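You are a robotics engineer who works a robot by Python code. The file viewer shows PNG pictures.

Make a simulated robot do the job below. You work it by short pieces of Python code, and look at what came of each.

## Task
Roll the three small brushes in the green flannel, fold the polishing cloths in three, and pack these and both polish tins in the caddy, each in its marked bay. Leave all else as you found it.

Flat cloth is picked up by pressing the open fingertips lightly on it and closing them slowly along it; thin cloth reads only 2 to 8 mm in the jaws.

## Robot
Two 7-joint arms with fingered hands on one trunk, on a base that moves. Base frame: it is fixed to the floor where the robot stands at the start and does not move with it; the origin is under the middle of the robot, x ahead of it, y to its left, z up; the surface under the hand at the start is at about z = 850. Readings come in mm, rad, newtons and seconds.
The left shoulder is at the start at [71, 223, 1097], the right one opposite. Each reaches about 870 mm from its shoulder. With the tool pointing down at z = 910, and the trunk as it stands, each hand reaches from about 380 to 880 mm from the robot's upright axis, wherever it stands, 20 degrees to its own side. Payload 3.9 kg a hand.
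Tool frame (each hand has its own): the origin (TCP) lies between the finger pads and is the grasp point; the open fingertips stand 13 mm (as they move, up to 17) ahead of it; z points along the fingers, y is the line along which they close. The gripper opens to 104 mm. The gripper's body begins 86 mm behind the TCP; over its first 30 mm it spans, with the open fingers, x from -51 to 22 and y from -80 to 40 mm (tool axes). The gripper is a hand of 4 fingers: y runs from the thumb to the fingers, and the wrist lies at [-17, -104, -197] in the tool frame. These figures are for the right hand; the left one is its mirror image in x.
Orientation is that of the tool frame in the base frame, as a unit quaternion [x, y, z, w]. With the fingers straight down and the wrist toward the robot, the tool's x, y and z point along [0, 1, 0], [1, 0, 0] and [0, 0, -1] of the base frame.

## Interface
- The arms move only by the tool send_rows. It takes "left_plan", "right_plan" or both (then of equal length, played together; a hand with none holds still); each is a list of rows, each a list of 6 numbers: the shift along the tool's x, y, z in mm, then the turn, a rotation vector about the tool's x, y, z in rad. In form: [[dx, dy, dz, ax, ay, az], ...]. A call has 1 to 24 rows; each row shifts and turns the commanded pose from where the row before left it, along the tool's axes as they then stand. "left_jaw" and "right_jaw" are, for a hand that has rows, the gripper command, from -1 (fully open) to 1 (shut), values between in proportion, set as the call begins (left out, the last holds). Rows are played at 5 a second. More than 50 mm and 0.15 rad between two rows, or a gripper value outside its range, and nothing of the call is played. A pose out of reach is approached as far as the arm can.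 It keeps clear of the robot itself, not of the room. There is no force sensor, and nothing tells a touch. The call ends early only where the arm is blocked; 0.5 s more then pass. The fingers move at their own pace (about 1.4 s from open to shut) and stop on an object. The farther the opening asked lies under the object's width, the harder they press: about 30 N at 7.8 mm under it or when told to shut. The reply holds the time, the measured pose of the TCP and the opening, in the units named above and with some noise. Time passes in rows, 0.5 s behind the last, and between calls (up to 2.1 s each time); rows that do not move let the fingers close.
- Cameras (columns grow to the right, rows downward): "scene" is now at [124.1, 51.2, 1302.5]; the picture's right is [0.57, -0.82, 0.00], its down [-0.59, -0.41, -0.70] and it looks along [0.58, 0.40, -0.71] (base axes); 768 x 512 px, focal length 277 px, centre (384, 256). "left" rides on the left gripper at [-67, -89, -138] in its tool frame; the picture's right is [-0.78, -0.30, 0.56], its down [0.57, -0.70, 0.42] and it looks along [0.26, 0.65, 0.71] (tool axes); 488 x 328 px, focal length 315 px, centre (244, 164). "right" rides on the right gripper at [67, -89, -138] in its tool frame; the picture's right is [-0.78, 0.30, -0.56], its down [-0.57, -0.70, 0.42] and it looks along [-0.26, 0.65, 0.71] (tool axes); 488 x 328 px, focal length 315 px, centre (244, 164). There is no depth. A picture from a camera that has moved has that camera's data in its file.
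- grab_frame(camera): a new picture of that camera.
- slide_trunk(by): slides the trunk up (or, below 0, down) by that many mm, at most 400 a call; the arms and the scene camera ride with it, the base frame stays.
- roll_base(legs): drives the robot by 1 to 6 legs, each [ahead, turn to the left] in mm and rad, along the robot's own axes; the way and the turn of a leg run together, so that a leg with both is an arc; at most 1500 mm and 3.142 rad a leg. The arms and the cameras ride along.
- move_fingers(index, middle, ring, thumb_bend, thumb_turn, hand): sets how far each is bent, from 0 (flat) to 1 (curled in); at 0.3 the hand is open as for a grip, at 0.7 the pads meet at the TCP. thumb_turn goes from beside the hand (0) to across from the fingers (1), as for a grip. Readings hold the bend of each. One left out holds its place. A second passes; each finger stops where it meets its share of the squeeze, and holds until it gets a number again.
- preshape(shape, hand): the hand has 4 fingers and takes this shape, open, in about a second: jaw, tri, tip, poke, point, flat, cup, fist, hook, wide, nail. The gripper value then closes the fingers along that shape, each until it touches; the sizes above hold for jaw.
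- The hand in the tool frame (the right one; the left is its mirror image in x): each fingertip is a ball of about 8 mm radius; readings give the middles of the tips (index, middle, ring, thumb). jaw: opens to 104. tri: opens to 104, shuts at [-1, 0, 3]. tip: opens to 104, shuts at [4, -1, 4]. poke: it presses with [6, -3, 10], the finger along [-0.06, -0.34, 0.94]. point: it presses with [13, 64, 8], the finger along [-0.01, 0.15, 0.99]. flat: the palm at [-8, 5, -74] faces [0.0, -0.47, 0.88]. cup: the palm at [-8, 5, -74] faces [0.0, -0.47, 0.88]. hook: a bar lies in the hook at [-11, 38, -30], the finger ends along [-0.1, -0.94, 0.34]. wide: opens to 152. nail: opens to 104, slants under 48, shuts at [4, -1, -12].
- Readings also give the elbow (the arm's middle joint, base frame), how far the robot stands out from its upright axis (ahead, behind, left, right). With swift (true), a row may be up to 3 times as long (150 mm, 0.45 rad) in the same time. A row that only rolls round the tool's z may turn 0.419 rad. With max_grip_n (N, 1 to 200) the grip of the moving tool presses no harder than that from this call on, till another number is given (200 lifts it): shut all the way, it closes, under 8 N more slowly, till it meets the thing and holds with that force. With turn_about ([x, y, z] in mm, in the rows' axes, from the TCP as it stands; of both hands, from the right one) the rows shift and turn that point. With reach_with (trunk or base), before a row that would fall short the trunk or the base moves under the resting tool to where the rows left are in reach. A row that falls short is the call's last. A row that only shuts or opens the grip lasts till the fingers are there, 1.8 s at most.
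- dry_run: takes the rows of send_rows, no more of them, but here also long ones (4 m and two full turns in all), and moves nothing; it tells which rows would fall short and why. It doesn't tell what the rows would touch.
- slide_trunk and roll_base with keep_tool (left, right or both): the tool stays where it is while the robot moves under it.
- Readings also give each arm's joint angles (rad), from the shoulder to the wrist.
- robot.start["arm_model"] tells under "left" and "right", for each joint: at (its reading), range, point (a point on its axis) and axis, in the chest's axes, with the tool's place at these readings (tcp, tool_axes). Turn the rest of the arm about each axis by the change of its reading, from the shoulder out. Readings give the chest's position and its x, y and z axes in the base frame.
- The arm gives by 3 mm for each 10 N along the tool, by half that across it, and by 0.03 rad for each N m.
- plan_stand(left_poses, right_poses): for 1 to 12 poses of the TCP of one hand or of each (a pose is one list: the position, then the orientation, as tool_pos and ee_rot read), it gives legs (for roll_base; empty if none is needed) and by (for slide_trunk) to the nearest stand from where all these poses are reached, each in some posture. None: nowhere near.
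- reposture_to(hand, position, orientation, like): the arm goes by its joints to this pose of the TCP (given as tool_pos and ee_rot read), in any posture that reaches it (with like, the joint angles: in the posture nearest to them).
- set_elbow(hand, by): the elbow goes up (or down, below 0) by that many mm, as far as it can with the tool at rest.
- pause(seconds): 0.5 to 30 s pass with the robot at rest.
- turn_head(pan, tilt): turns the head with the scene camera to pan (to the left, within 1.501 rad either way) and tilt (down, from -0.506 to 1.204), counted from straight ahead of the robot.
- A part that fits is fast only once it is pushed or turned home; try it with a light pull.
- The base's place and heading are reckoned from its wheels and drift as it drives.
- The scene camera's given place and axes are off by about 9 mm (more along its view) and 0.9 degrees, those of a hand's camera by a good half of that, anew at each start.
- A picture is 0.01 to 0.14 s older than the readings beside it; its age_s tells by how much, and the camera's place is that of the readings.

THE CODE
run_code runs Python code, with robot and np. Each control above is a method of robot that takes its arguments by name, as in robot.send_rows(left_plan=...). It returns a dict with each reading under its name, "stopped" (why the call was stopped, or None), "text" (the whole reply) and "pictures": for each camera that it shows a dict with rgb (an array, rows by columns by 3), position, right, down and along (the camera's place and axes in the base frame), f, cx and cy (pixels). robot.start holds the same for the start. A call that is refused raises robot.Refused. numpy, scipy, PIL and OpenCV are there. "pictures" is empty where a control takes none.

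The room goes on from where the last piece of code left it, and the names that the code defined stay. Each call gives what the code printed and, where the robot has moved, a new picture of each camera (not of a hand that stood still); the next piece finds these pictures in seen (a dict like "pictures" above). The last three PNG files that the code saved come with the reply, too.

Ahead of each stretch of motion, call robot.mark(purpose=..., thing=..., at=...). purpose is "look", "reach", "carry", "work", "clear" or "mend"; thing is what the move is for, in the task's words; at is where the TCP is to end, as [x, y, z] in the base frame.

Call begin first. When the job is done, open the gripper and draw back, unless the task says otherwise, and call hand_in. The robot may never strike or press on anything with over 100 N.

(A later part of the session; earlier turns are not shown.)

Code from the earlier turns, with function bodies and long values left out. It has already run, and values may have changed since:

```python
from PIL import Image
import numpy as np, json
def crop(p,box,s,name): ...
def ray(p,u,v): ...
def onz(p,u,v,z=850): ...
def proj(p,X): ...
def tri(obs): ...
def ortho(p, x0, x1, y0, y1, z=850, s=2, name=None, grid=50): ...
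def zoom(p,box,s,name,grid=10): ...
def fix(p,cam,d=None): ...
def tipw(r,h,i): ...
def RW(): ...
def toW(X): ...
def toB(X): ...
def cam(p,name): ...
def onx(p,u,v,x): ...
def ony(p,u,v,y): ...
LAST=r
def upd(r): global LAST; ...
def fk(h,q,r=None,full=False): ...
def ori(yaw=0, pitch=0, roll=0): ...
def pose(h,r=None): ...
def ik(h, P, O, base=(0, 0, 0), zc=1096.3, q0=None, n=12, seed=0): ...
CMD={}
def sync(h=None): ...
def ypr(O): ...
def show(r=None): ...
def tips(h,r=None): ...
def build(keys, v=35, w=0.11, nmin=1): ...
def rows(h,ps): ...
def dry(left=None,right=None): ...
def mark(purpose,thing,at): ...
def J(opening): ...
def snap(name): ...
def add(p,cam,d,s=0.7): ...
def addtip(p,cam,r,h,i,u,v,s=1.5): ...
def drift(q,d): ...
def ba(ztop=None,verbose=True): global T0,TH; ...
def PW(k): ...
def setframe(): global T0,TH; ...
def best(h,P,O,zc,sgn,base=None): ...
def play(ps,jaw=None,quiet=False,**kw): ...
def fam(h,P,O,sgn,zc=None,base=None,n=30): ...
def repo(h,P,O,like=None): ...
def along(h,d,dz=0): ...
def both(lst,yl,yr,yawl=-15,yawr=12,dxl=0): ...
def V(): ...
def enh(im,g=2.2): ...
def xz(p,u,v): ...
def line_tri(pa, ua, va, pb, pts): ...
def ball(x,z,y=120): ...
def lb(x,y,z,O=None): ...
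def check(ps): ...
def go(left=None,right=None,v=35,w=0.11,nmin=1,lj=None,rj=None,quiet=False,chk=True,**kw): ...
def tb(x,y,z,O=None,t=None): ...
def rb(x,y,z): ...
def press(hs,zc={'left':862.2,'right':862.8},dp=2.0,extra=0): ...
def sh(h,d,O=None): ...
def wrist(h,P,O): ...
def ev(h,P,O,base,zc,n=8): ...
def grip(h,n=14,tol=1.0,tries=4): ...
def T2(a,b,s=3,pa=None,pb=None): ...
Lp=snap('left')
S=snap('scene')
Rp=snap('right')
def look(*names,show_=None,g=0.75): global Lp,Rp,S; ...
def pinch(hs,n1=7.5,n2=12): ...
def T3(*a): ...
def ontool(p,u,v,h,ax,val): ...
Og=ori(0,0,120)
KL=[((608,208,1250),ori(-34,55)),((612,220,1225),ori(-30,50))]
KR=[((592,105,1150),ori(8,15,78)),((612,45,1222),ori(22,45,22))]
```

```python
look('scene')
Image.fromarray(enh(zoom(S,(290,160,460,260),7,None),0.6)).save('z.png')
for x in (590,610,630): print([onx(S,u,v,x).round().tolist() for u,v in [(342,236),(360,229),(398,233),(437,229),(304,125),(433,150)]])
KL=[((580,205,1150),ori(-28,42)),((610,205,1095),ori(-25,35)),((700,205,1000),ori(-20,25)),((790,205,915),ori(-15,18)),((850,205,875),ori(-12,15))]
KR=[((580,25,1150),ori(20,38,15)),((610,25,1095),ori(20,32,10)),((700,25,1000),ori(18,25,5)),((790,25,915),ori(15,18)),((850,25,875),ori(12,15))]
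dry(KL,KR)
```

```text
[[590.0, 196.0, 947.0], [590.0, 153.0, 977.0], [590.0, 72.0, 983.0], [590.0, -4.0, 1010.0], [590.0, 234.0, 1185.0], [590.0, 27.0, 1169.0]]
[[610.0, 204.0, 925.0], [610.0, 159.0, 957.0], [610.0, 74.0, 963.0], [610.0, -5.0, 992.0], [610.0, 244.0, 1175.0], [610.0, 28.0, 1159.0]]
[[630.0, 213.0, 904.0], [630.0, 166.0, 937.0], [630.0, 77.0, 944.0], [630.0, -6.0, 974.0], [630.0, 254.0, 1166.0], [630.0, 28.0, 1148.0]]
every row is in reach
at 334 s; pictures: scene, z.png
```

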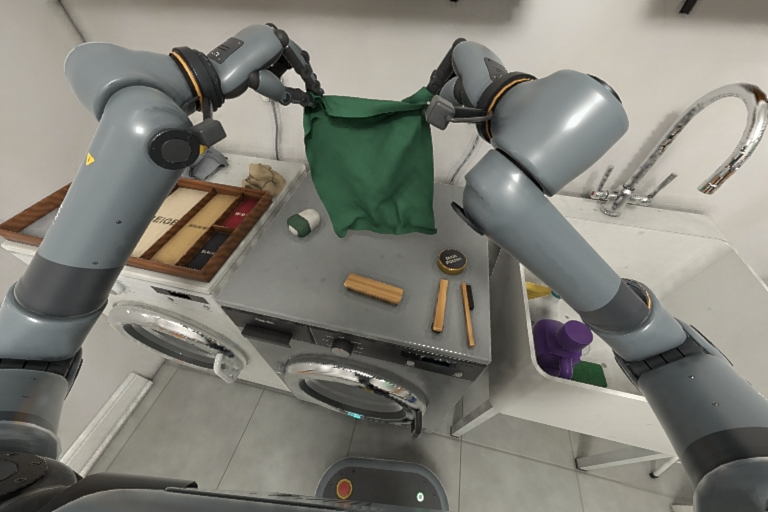

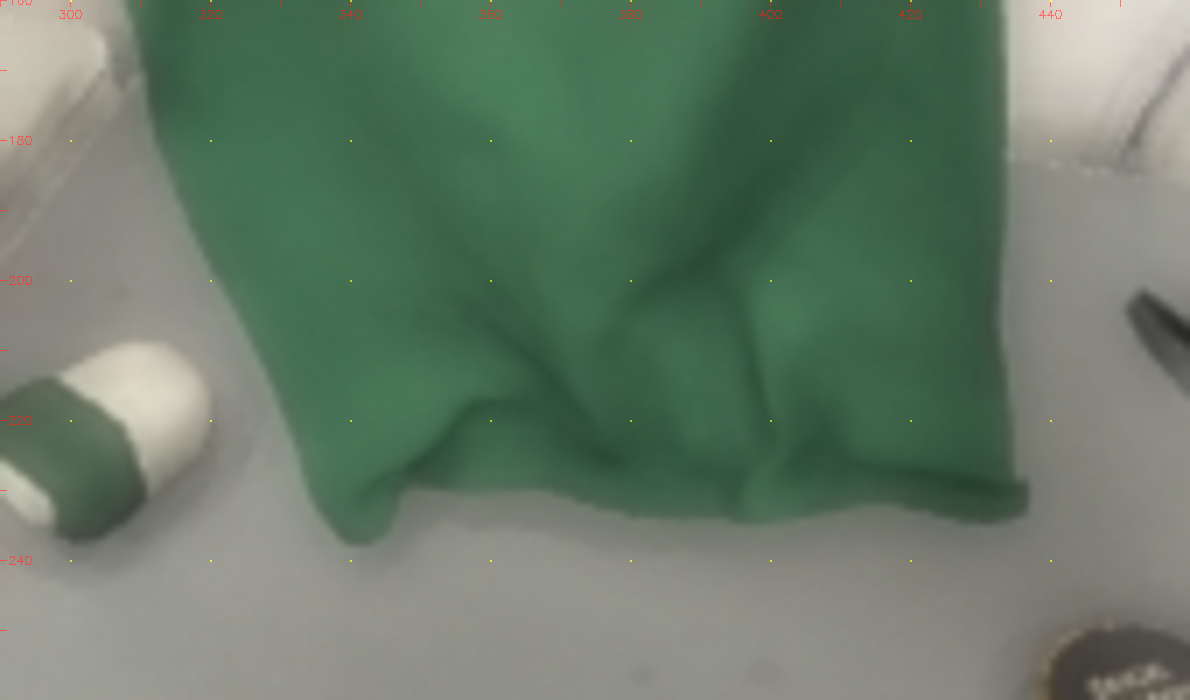

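```python
mark('mend','green flannel',(855,205,878))
KL=[((555,208,1175),ori(-28,32)),((565,208,1110),ori(-26,25)),((650,208,1040),ori(-22,22)),((740,208,965),ori(-18,20)),((805,208,915),ori(-15,18)),((850,208,893),ori(-12,15))]
KR=[((555,26,1175),ori(22,32,15)),((565,26,1110),ori(22,25,10)),((650,26,1040),ori(20,22,5)),((740,26,965),ori(18,20,2)),((805,26,915),ori(15,18)),((850,26,893),ori(12,15))]
go(left=KL,right=KR,v=[20,16,22,22,20,14],w=0.1)
look('scene','left','right')
ortho(S,440,960,-160,320,z=851,s=2,name='o.png')
```

```text
left [848.8 208.3 891.8] ypr [-12.1  15.    0. ] err [-1.2  0.3 -1.2] open 0.0 tri bend [0.7, 0.71, 1.0, 0.7, 1.0] 
    q [ 1.01  0.39 -0.72  0.9   0.72 -0.68  0.26] elb [ 358.  302. 1061.]
right [848.8  25.6 893.2] ypr [11.9 15.3  0.1] err [-1.2 -0.4  0.2] open 0.0 jaw bend [0.71, 0.71, 0.72, 0.7, 1.0] 
    q [ 0.98  0.38 -0.87  1.05  0.3  -0.85  0.88] elb [ 422. -223. 1044.]
t 340.6 base [49. -9.] 0.127 chest z 1176.4
at 341 s; pictures: scene, right, left, l.png, r.png, o.png
```

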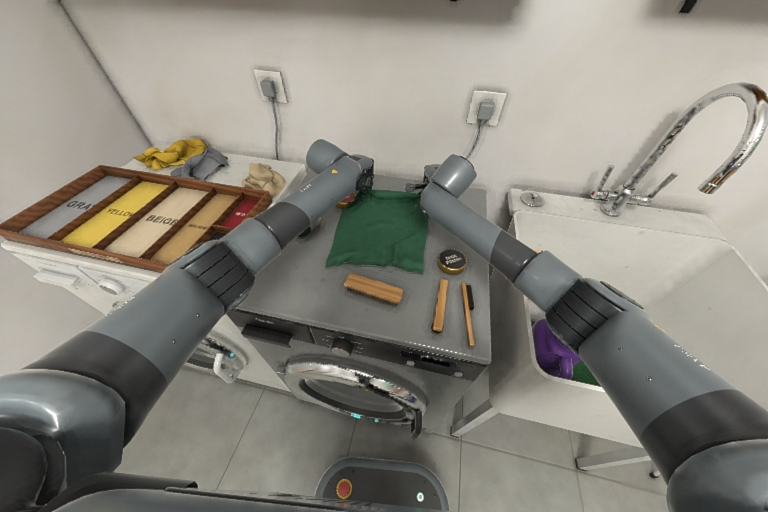

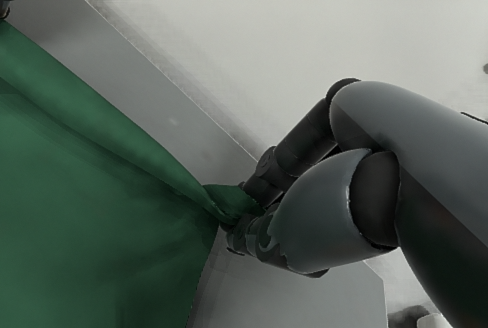

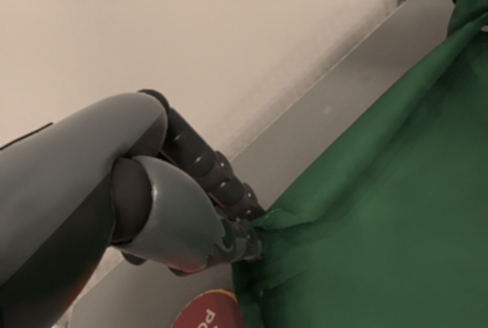

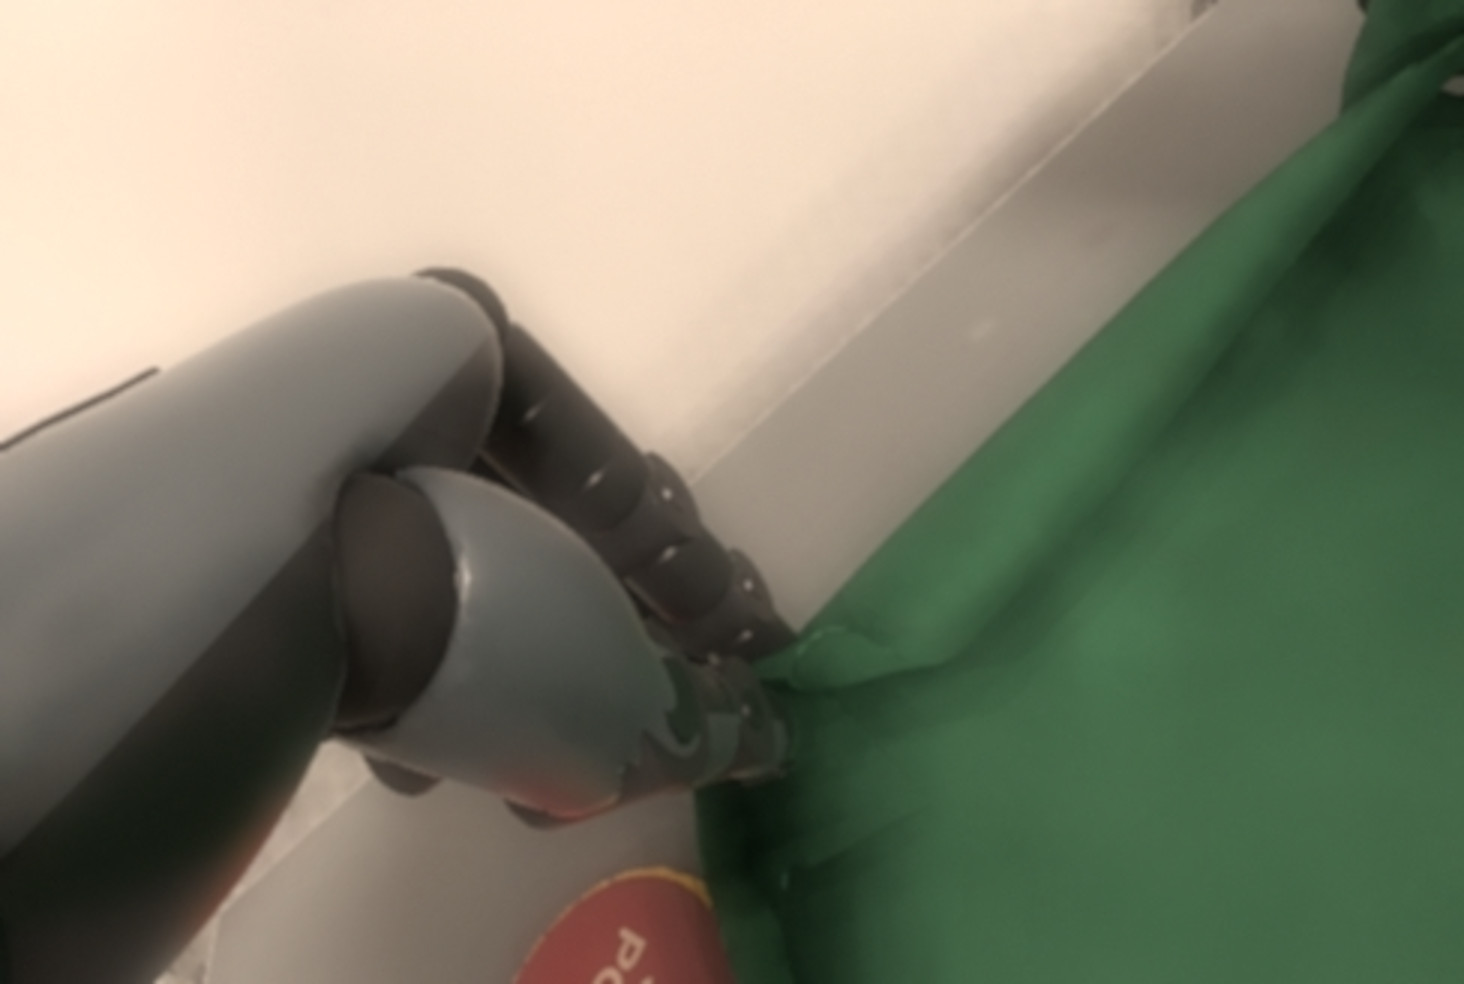

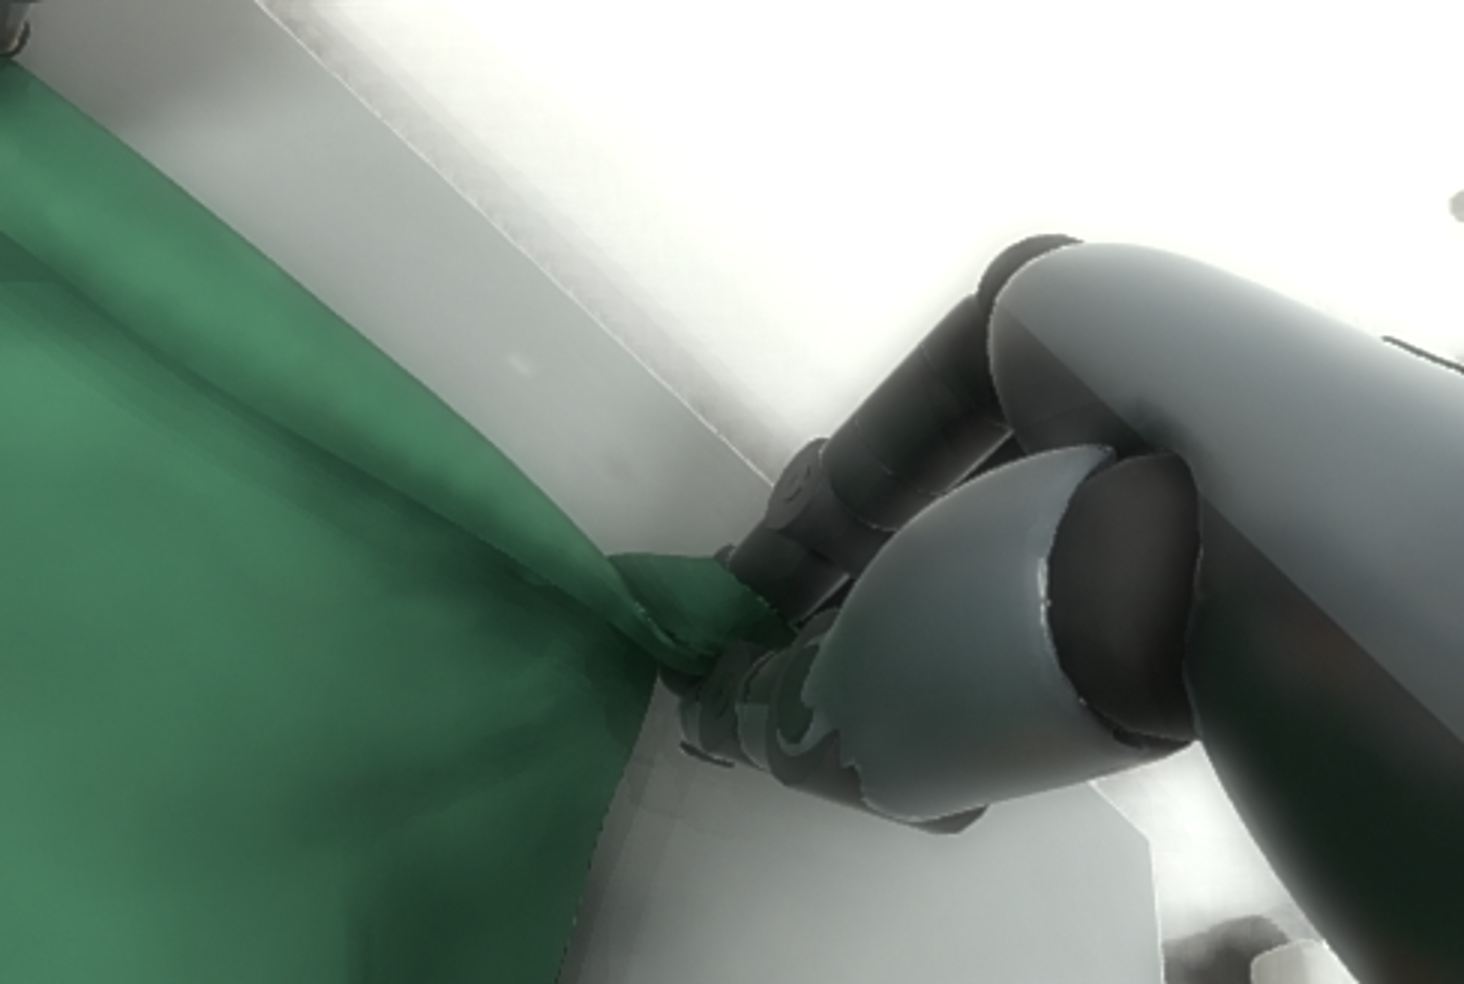

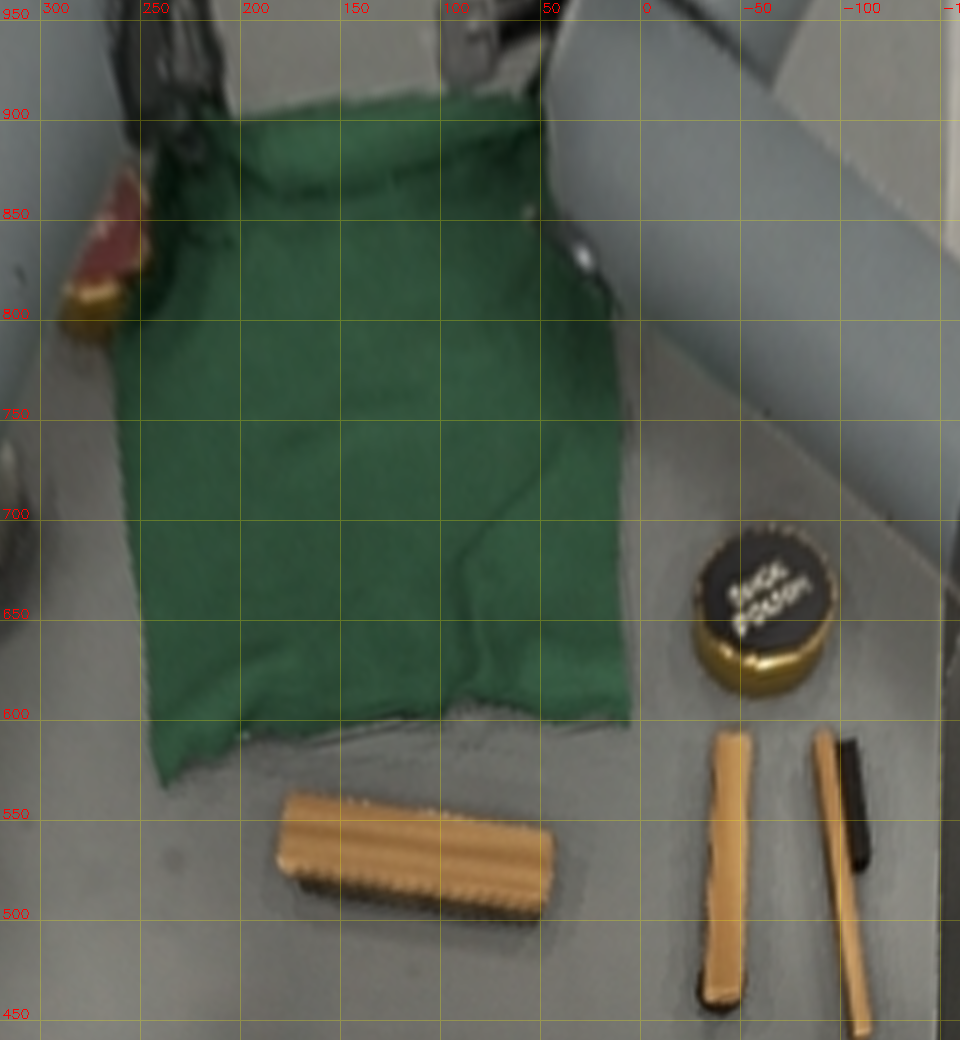

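```python
look('scene')
ims=[snap('scene')['rgb'].astype(float) for i in range(6)]
Sa=dict(S); Sa['rgb']=np.mean(ims,0).round().astype(np.uint8)
Image.fromarray(enh(zoom(Sa,(315,180,440,285),11,None),0.55)).save('z.png')
```

```text
at 341 s; pictures: z.png
```

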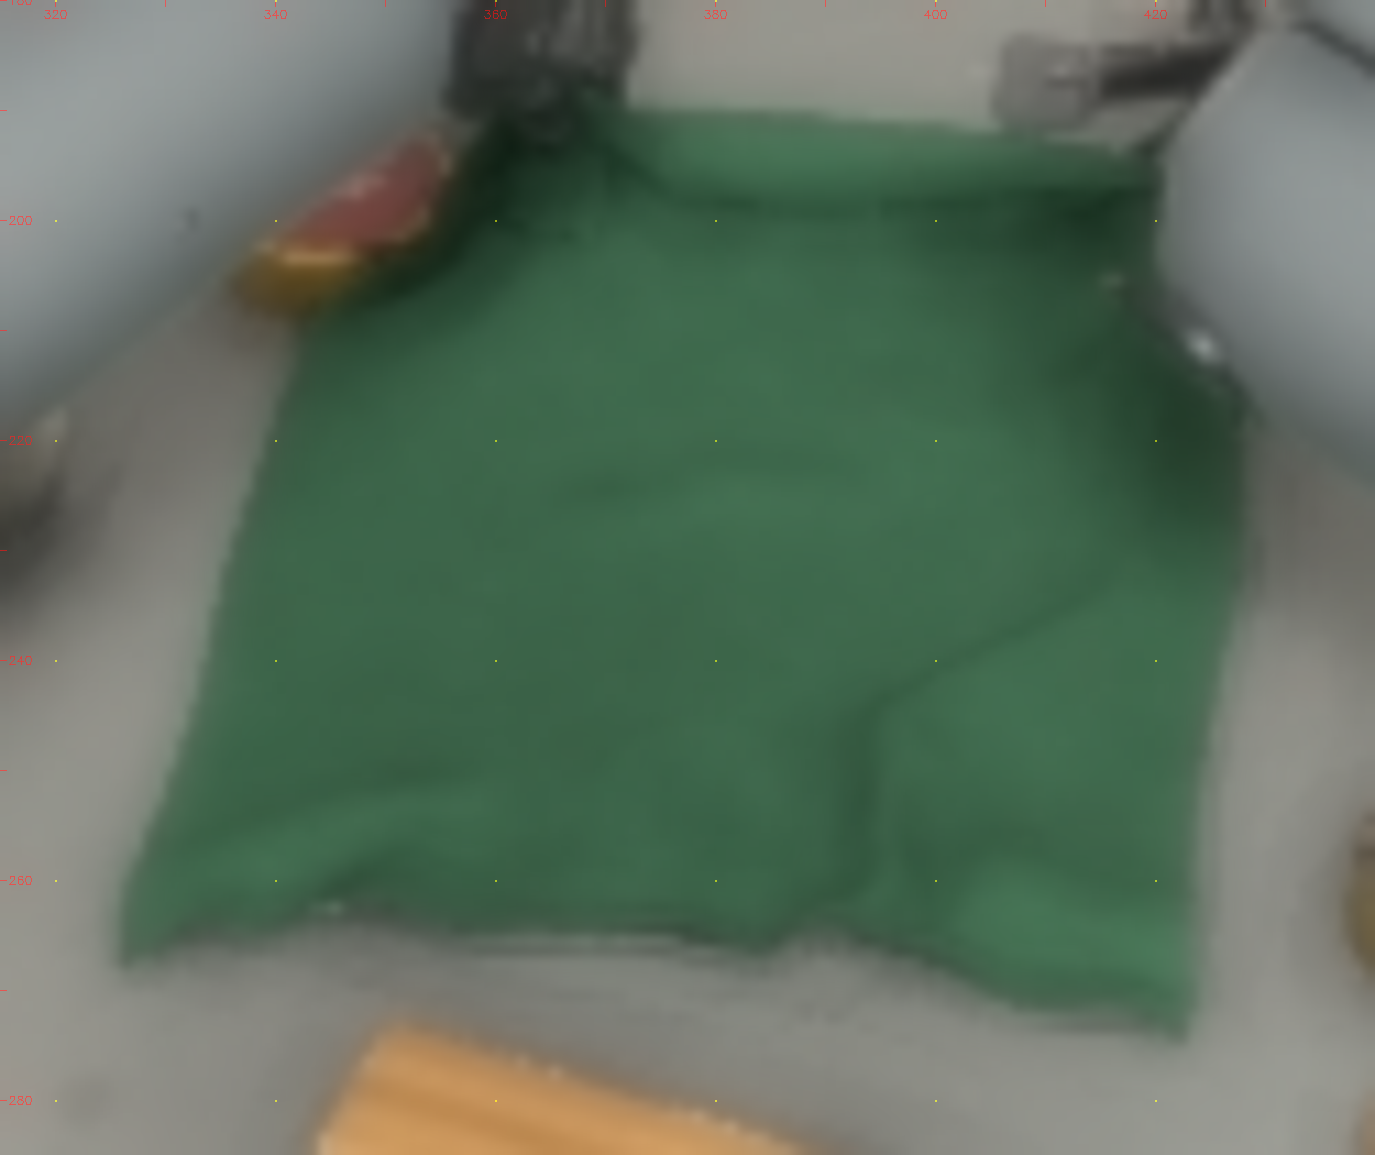

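```python
go(left=[((853,206,868),ori(-10,12))],right=[((855,22,868),ori(10,12))],v=9,quiet=True)
mark('clear','green flannel',(800,260,990))
go(left=[CMD['left']],right=[CMD['right']],lj=J(36),rj=J(36),quiet=True)
go(left=[((878,206,876),ori(-10,17)),((885,208,915),ori(-10,20)),((800,250,985),ori(-18,12))],right=[((880,22,876),ori(10,17)),((885,20,915),ori(10,20)),((790,-30,985),ori(25,10))],v=[10,16,30])
look('scene','left','right')
ortho(S,440,960,-160,320,z=851,s=2,name='o.png')
```

```text
left [799.  250.7 985.3] ypr [-17.8  11.9  -0.1] err [-1.   0.7  0.3] open 35.5 tri bend [0.56, 0.56, 0.95, 0.57, 1.0] 
    q [ 0.97  0.66 -0.62  1.29  0.92 -0.96  0.15] elb [ 333.  375. 1080.]
right [789.2 -30.7 985.3] ypr [24.8 10.   0.1] err [-0.8 -0.7  0.3] open 35.0 jaw bend [0.56, 0.56, 0.57, 0.57, 1.0] 
    q [ 0.92  0.72 -0.74  1.56  0.72 -1.08  0.57] elb [ 410. -323. 1074.]
t 346.4 base [49. -9.] 0.127 chest z 1177.4
at 346 s; pictures: scene, right, left, l.png, r.png, o.png
```

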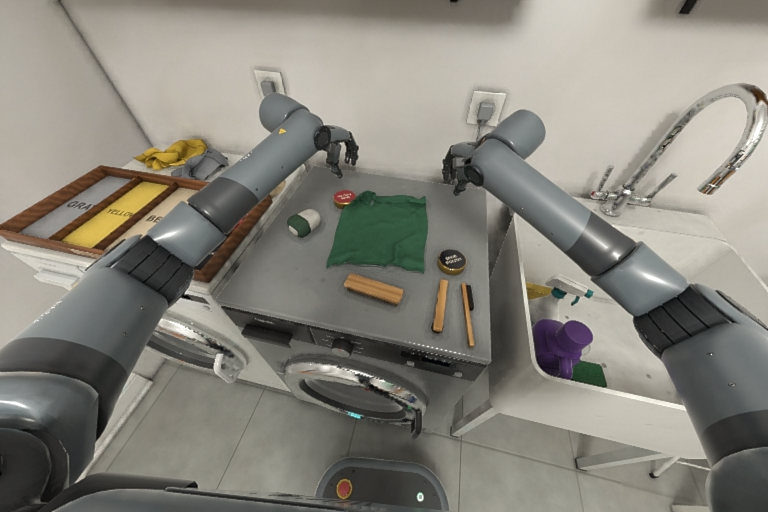

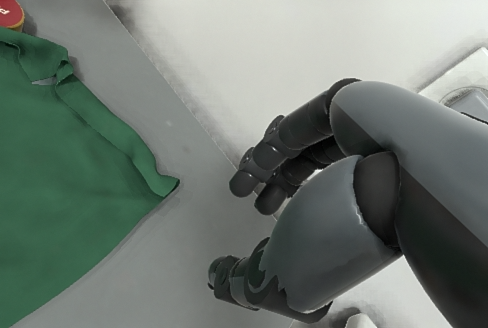

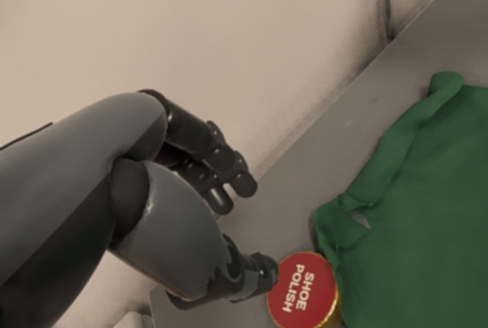

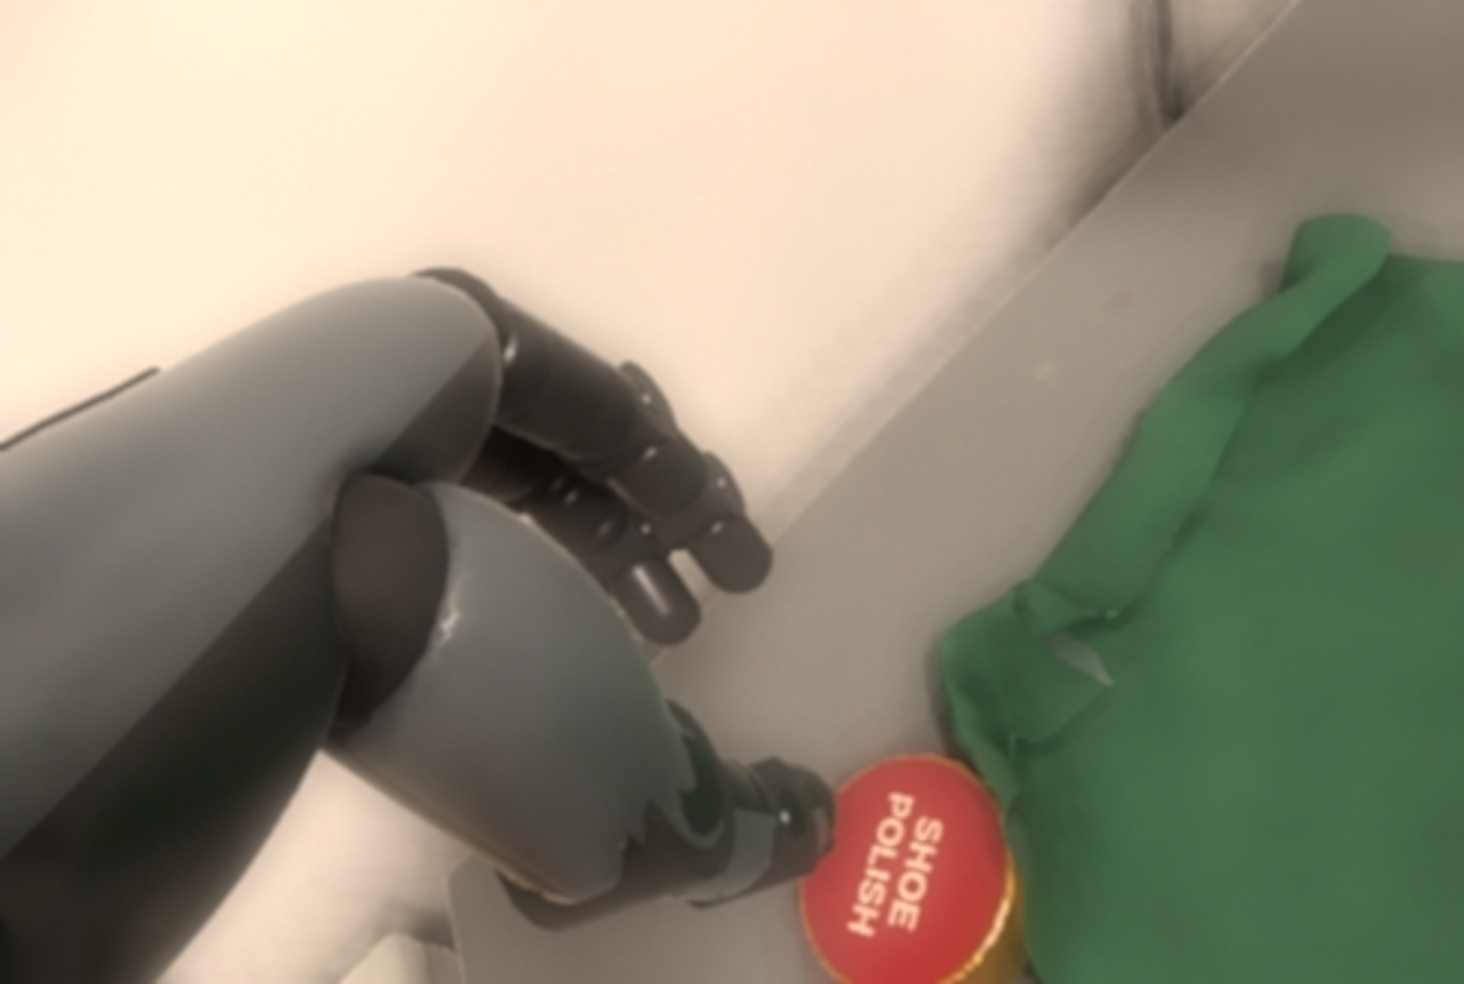

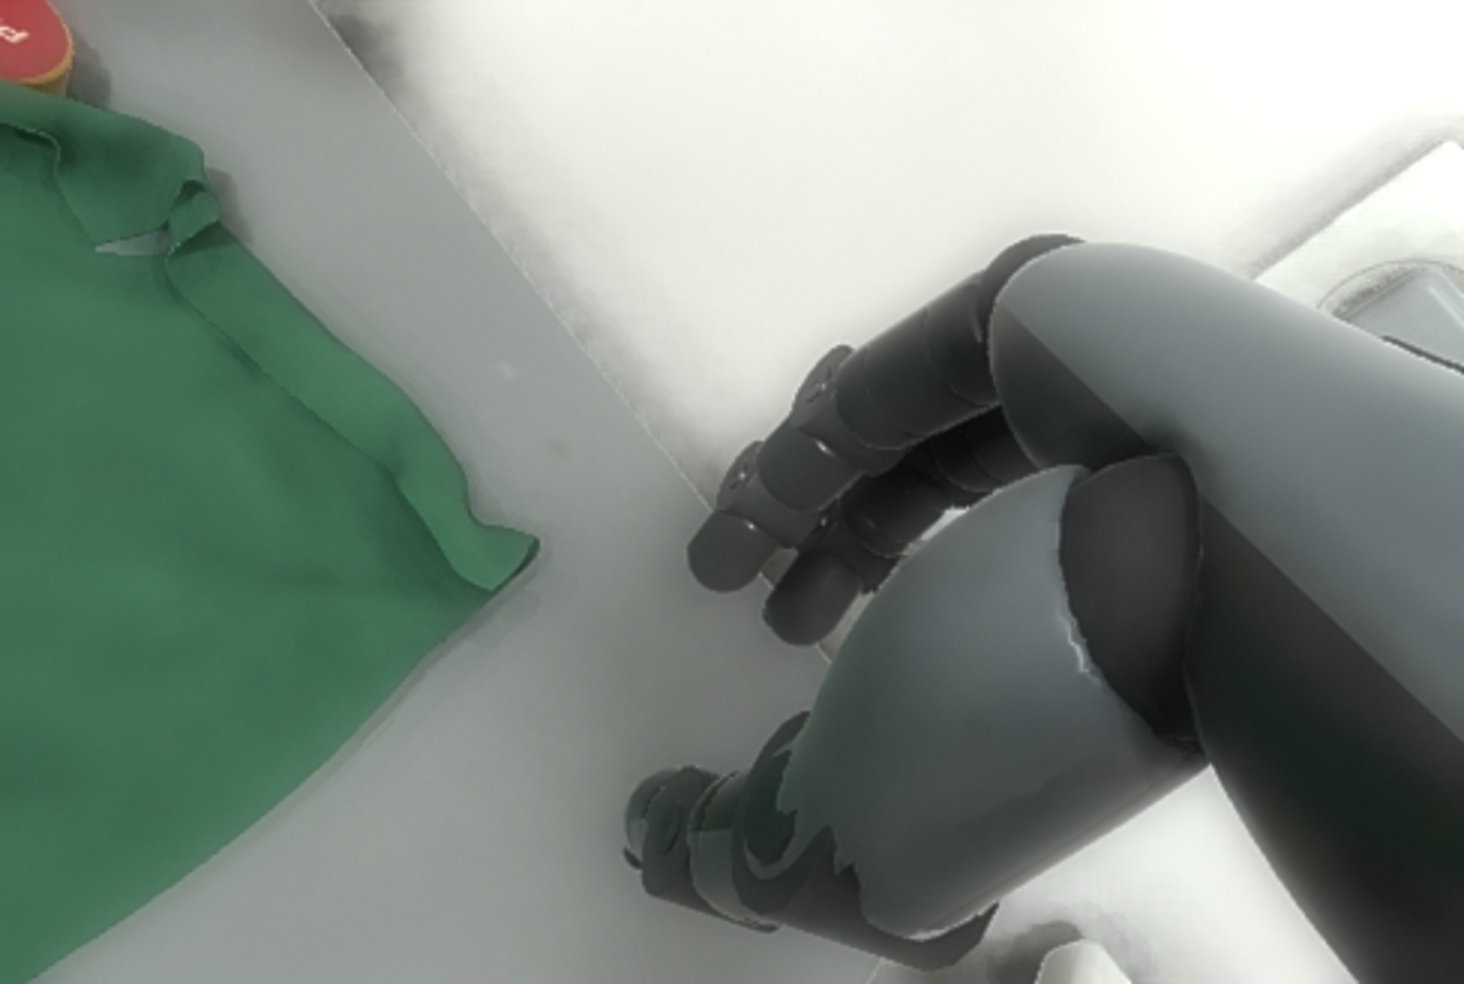

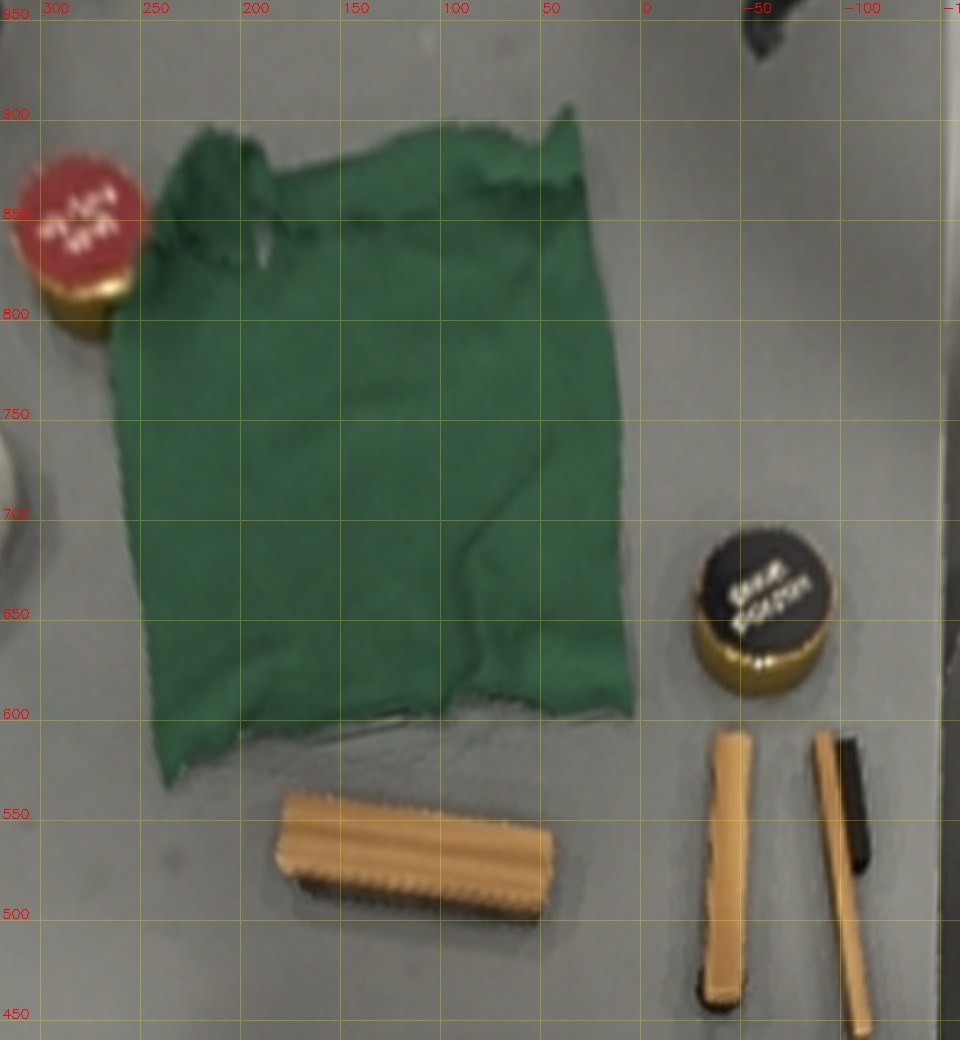

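```python
mark('reach','small brush (welt)',(510,-101,864.5))
go(left=[((660,290,1010),ori(-18,6)),((545,235,985),ori(-15))],right=[((640,-85,975),ori(60,4)),((508,-100,925),ori(97))],v=34,w=0.13,rj=J(36),lj=J(60))
look('scene','left','right')
ortho(S,420,720,-160,280,z=864,s=2.5,name='o.png')
```

```text
left [544.2 234.7 984.8] ypr [-15.2  -0.2   0.2] err [-0.8 -0.3 -0.2] open 61.1 tri bend [0.47, 0.47, 0.95, 0.46, 0.99] 
    q [ 0.45  1.08 -0.42  2.32  0.91 -1.36  0.62] elb [ 188.  477. 1061.]
right [ 507.2 -100.1  924.9] ypr [97.  -0.2 -0.3] err [-0.8 -0.1 -0.1] open 35.0 jaw bend [0.56, 0.56, 0.57, 0.57, 1.0] 
    q [ 0.45  1.2  -0.46  2.24  1.7  -1.23 -0.66] elb [ 295. -456. 1092.]
t 349.1 base [49. -9.] 0.127 chest z 1176.6
at 349 s; pictures: scene, right, left, l.png, r.png, o.png
```

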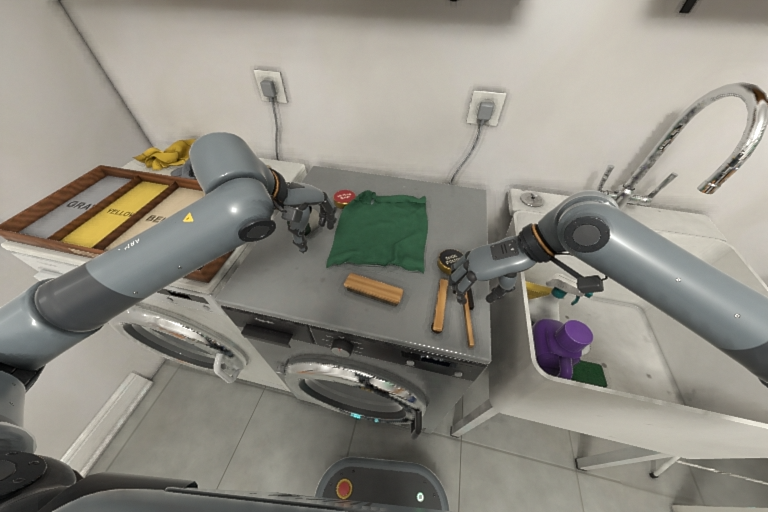

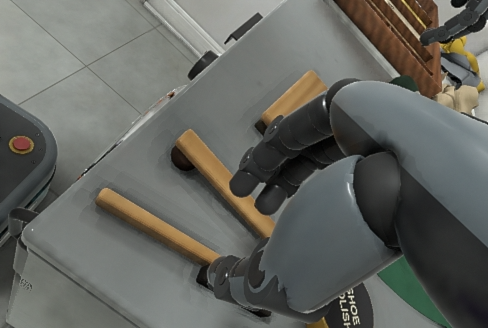

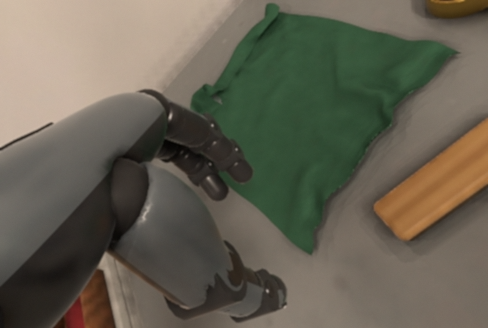

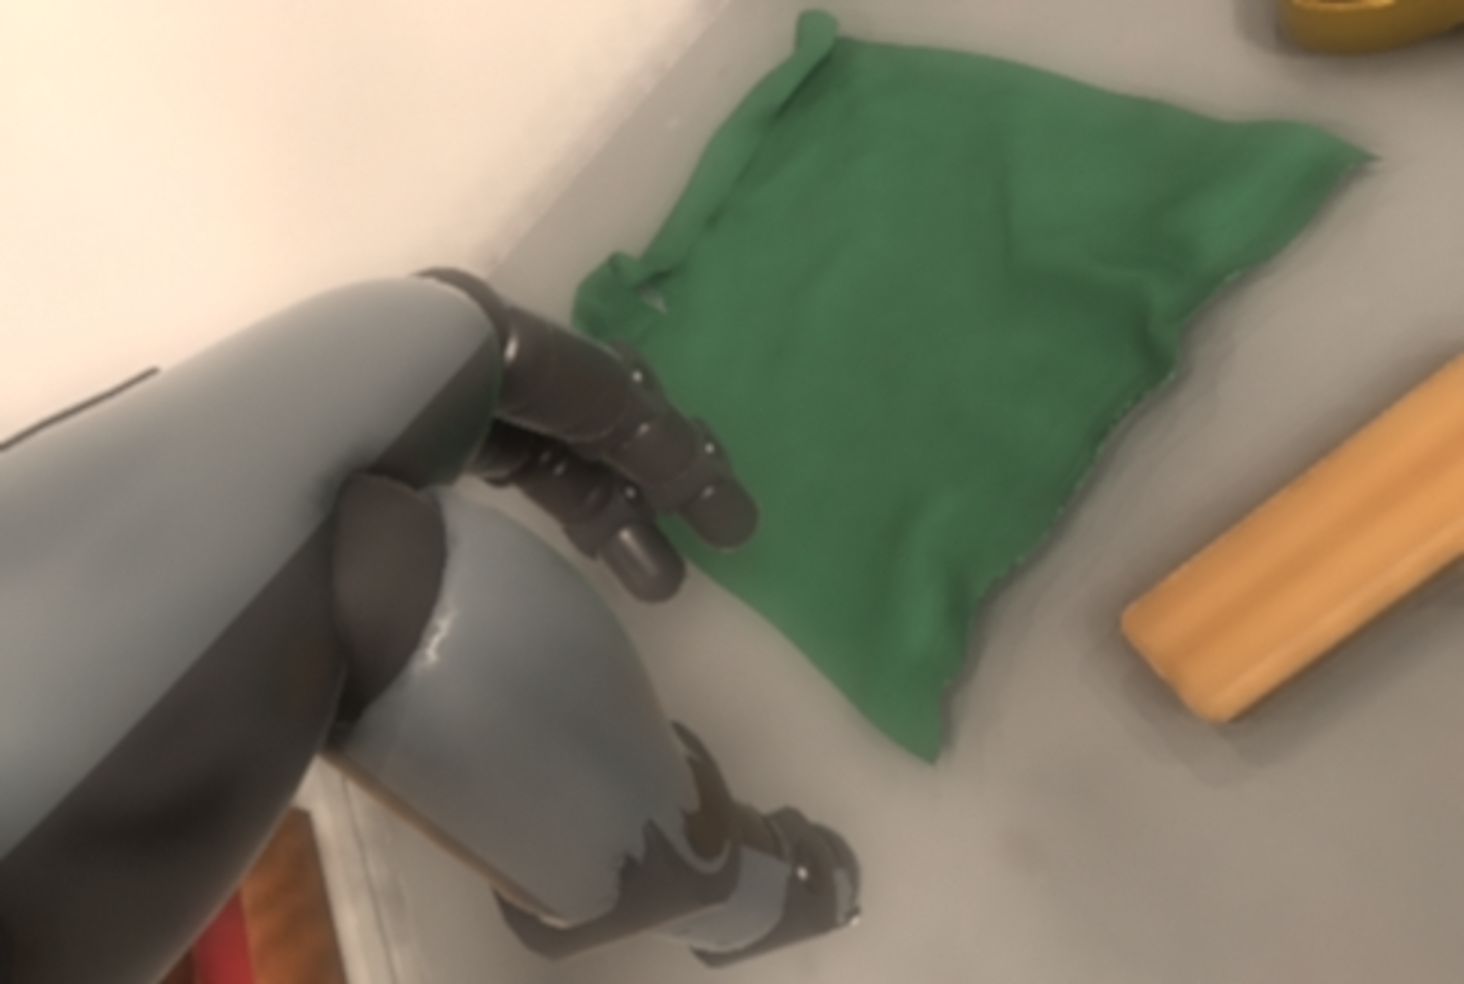

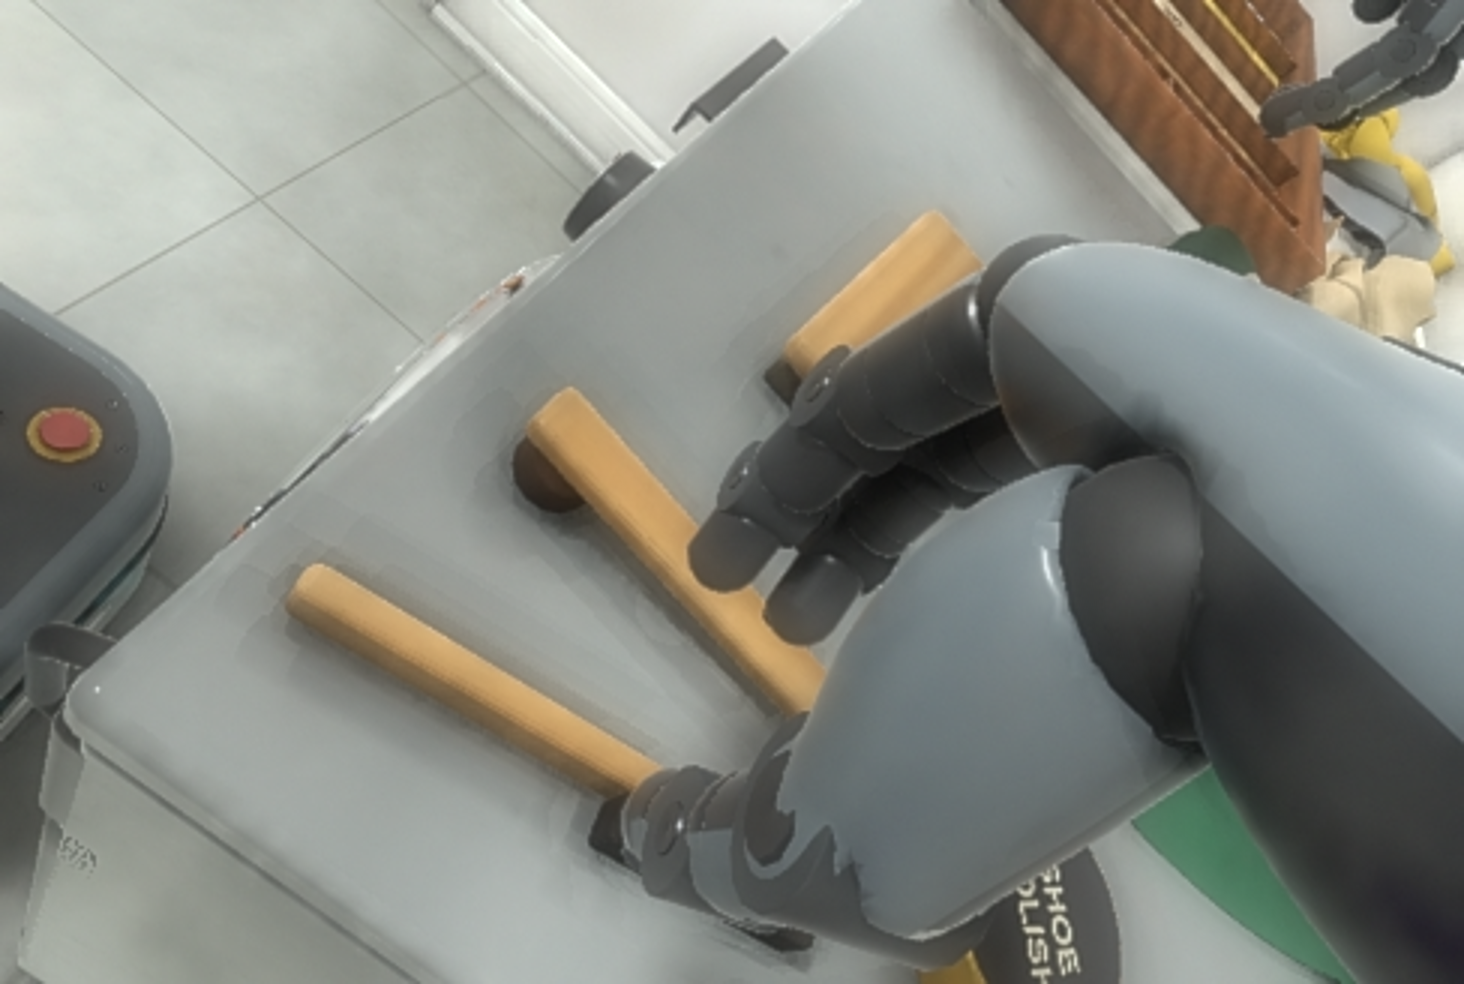

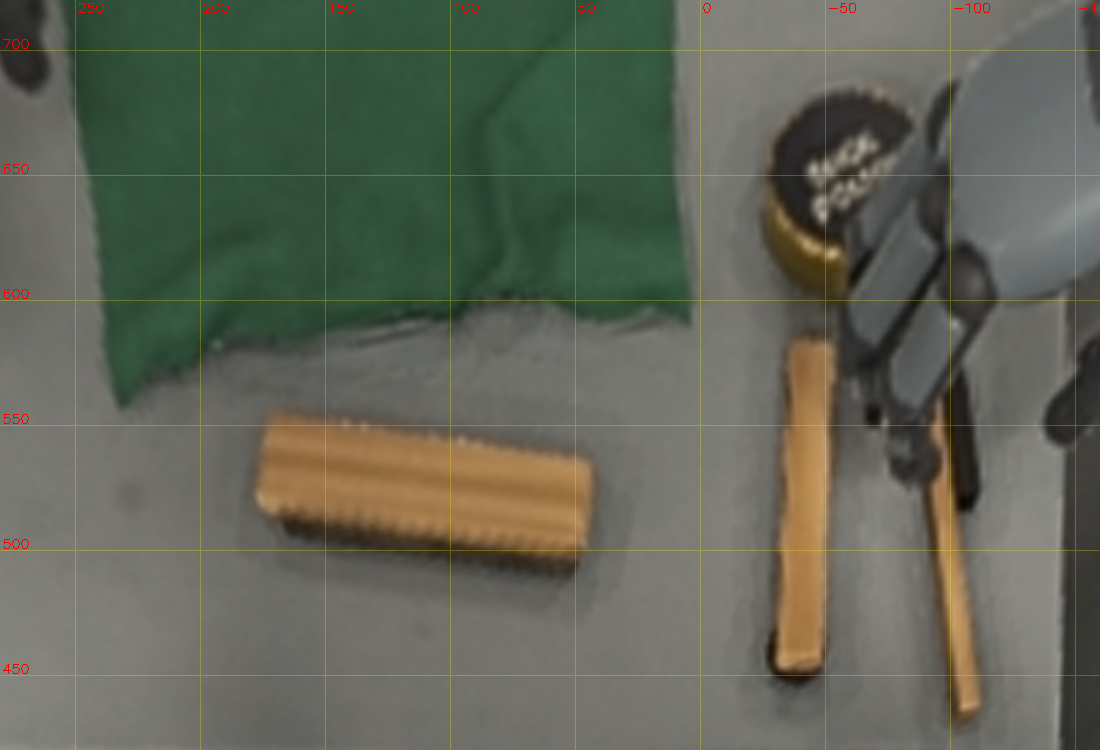

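```python
print('welt top edge',[onz(Rp,u/3,v/3,865.4).round(1).tolist() for u,v in [(308,578),(640,782)]], 'scene',onz(S,471.3,346,865).round(1))
print('dauber',[onz(Rp,u/3,v/3,z).round(1).tolist() for u,v,z in [(553,403,872),(800,680,864)]],'scene',onz(S,438,330,872).round(1),onz(S,444,280,858).round(1))
print(tri([(S,438,330.5),(Rp,553/3,403/3)]))
print('buff',[onz(Lp,u/3,v/3,878.4).round(1).tolist() for u,v in [(1122,620),(1215,712),(1464,357)]],[onz(Rp,u/3,v/3,878.4).round(1).tolist() for u,v in [(935,210),(795,345)]])
print(tri([(Lp,1215/3,715/3),(Rp,935/3,210/3)]))
print('corners',T3((S,326,267.5),(Lp,935/3,765/3)),T3((S,423,274),(Lp,1382/3,158/3)))
```

```text
welt top edge [[434.6, -107.3, 865.4], [520.1, -97.5, 865.4]] scene [ 434.1 -106.3  865. ]
dauber [[448.0, -33.9, 872.0], [547.9, -44.1, 864.0]] scene [450.  -39.6 872. ] [586.8 -44.7 858. ]
(array([447.28760608, -38.73732744, 876.99027548]), [array([-0.2, -0.5]), array([-1.2, -0.1])])
buff [[543.6, 168.3, 878.4], [511.5, 171.4, 878.4], [529.2, 66.1, 878.4]] [[511.1, 173.6, 878.4], [492.0, 44.3, 878.4]]
(array([510.82887843, 171.96867673, 879.19540667]), [array([-0., -0.]), array([-0., -0.])])
[560.5 235.  860.2] [[0.0, -0.0], [-0.0, 0.1]]
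[598.6   5.1 851.9] [[0.0, -0.1], [0.1, 0.2]]
corners [560.50241732 234.97865167 860.17306627] [598.63840156   5.08446979 851.87246254]
at 349 s; pictures: none, as the robot has not moved
```

```python
Ow=ori(96.6)
go(right=[((504,-99.3,885),Ow),((504,-99.3,864.3),Ow)],v=[16,8],rj=J(28))
go(right=[CMD['right']],rj=J(6),max_grip_n=14,quiet=True); print(LAST['right_opening'])
grip('right',14)
print(tips('right').round(1))
look('right')
```

```text
left [541.1 233.8 985.5] ypr [-15.2  -0.1   0.1] err [-3.9 -1.2  0.5] open 61.1 tri bend [0.47, 0.47, 0.95, 0.46, 0.99] 
    q [ 0.45  1.08 -0.42  2.32  0.91 -1.36  0.62] elb [ 188.  477. 1061.]
right [502.6 -96.3 877.2] ypr [96.3  1.  -0.2] err [-1.4  3.  12.9] open 27.5 jaw bend [0.63, 0.61, 0.6, 0.6, 1.0] 
    q [ 0.39  1.16 -0.54  2.2   1.61 -1.15 -0.72] elb [ 285. -455. 1073.]
t 350.9 base [49. -9.] 0.127 chest z 1178.0
9.3
open 6.5 [0.71, 0.71, 0.71, 0.73, 1.0] 358.4
open 6.5 [0.71, 0.71, 0.71, 0.73, 1.0] 358.7
[[494.5 -90.  869.9]
 [512.9 -90.  872.1]
 [531.5 -87.6 871.8]
 [502.3 -99.2 872.2]]
at 359 s; pictures: scene, right, r.png
```

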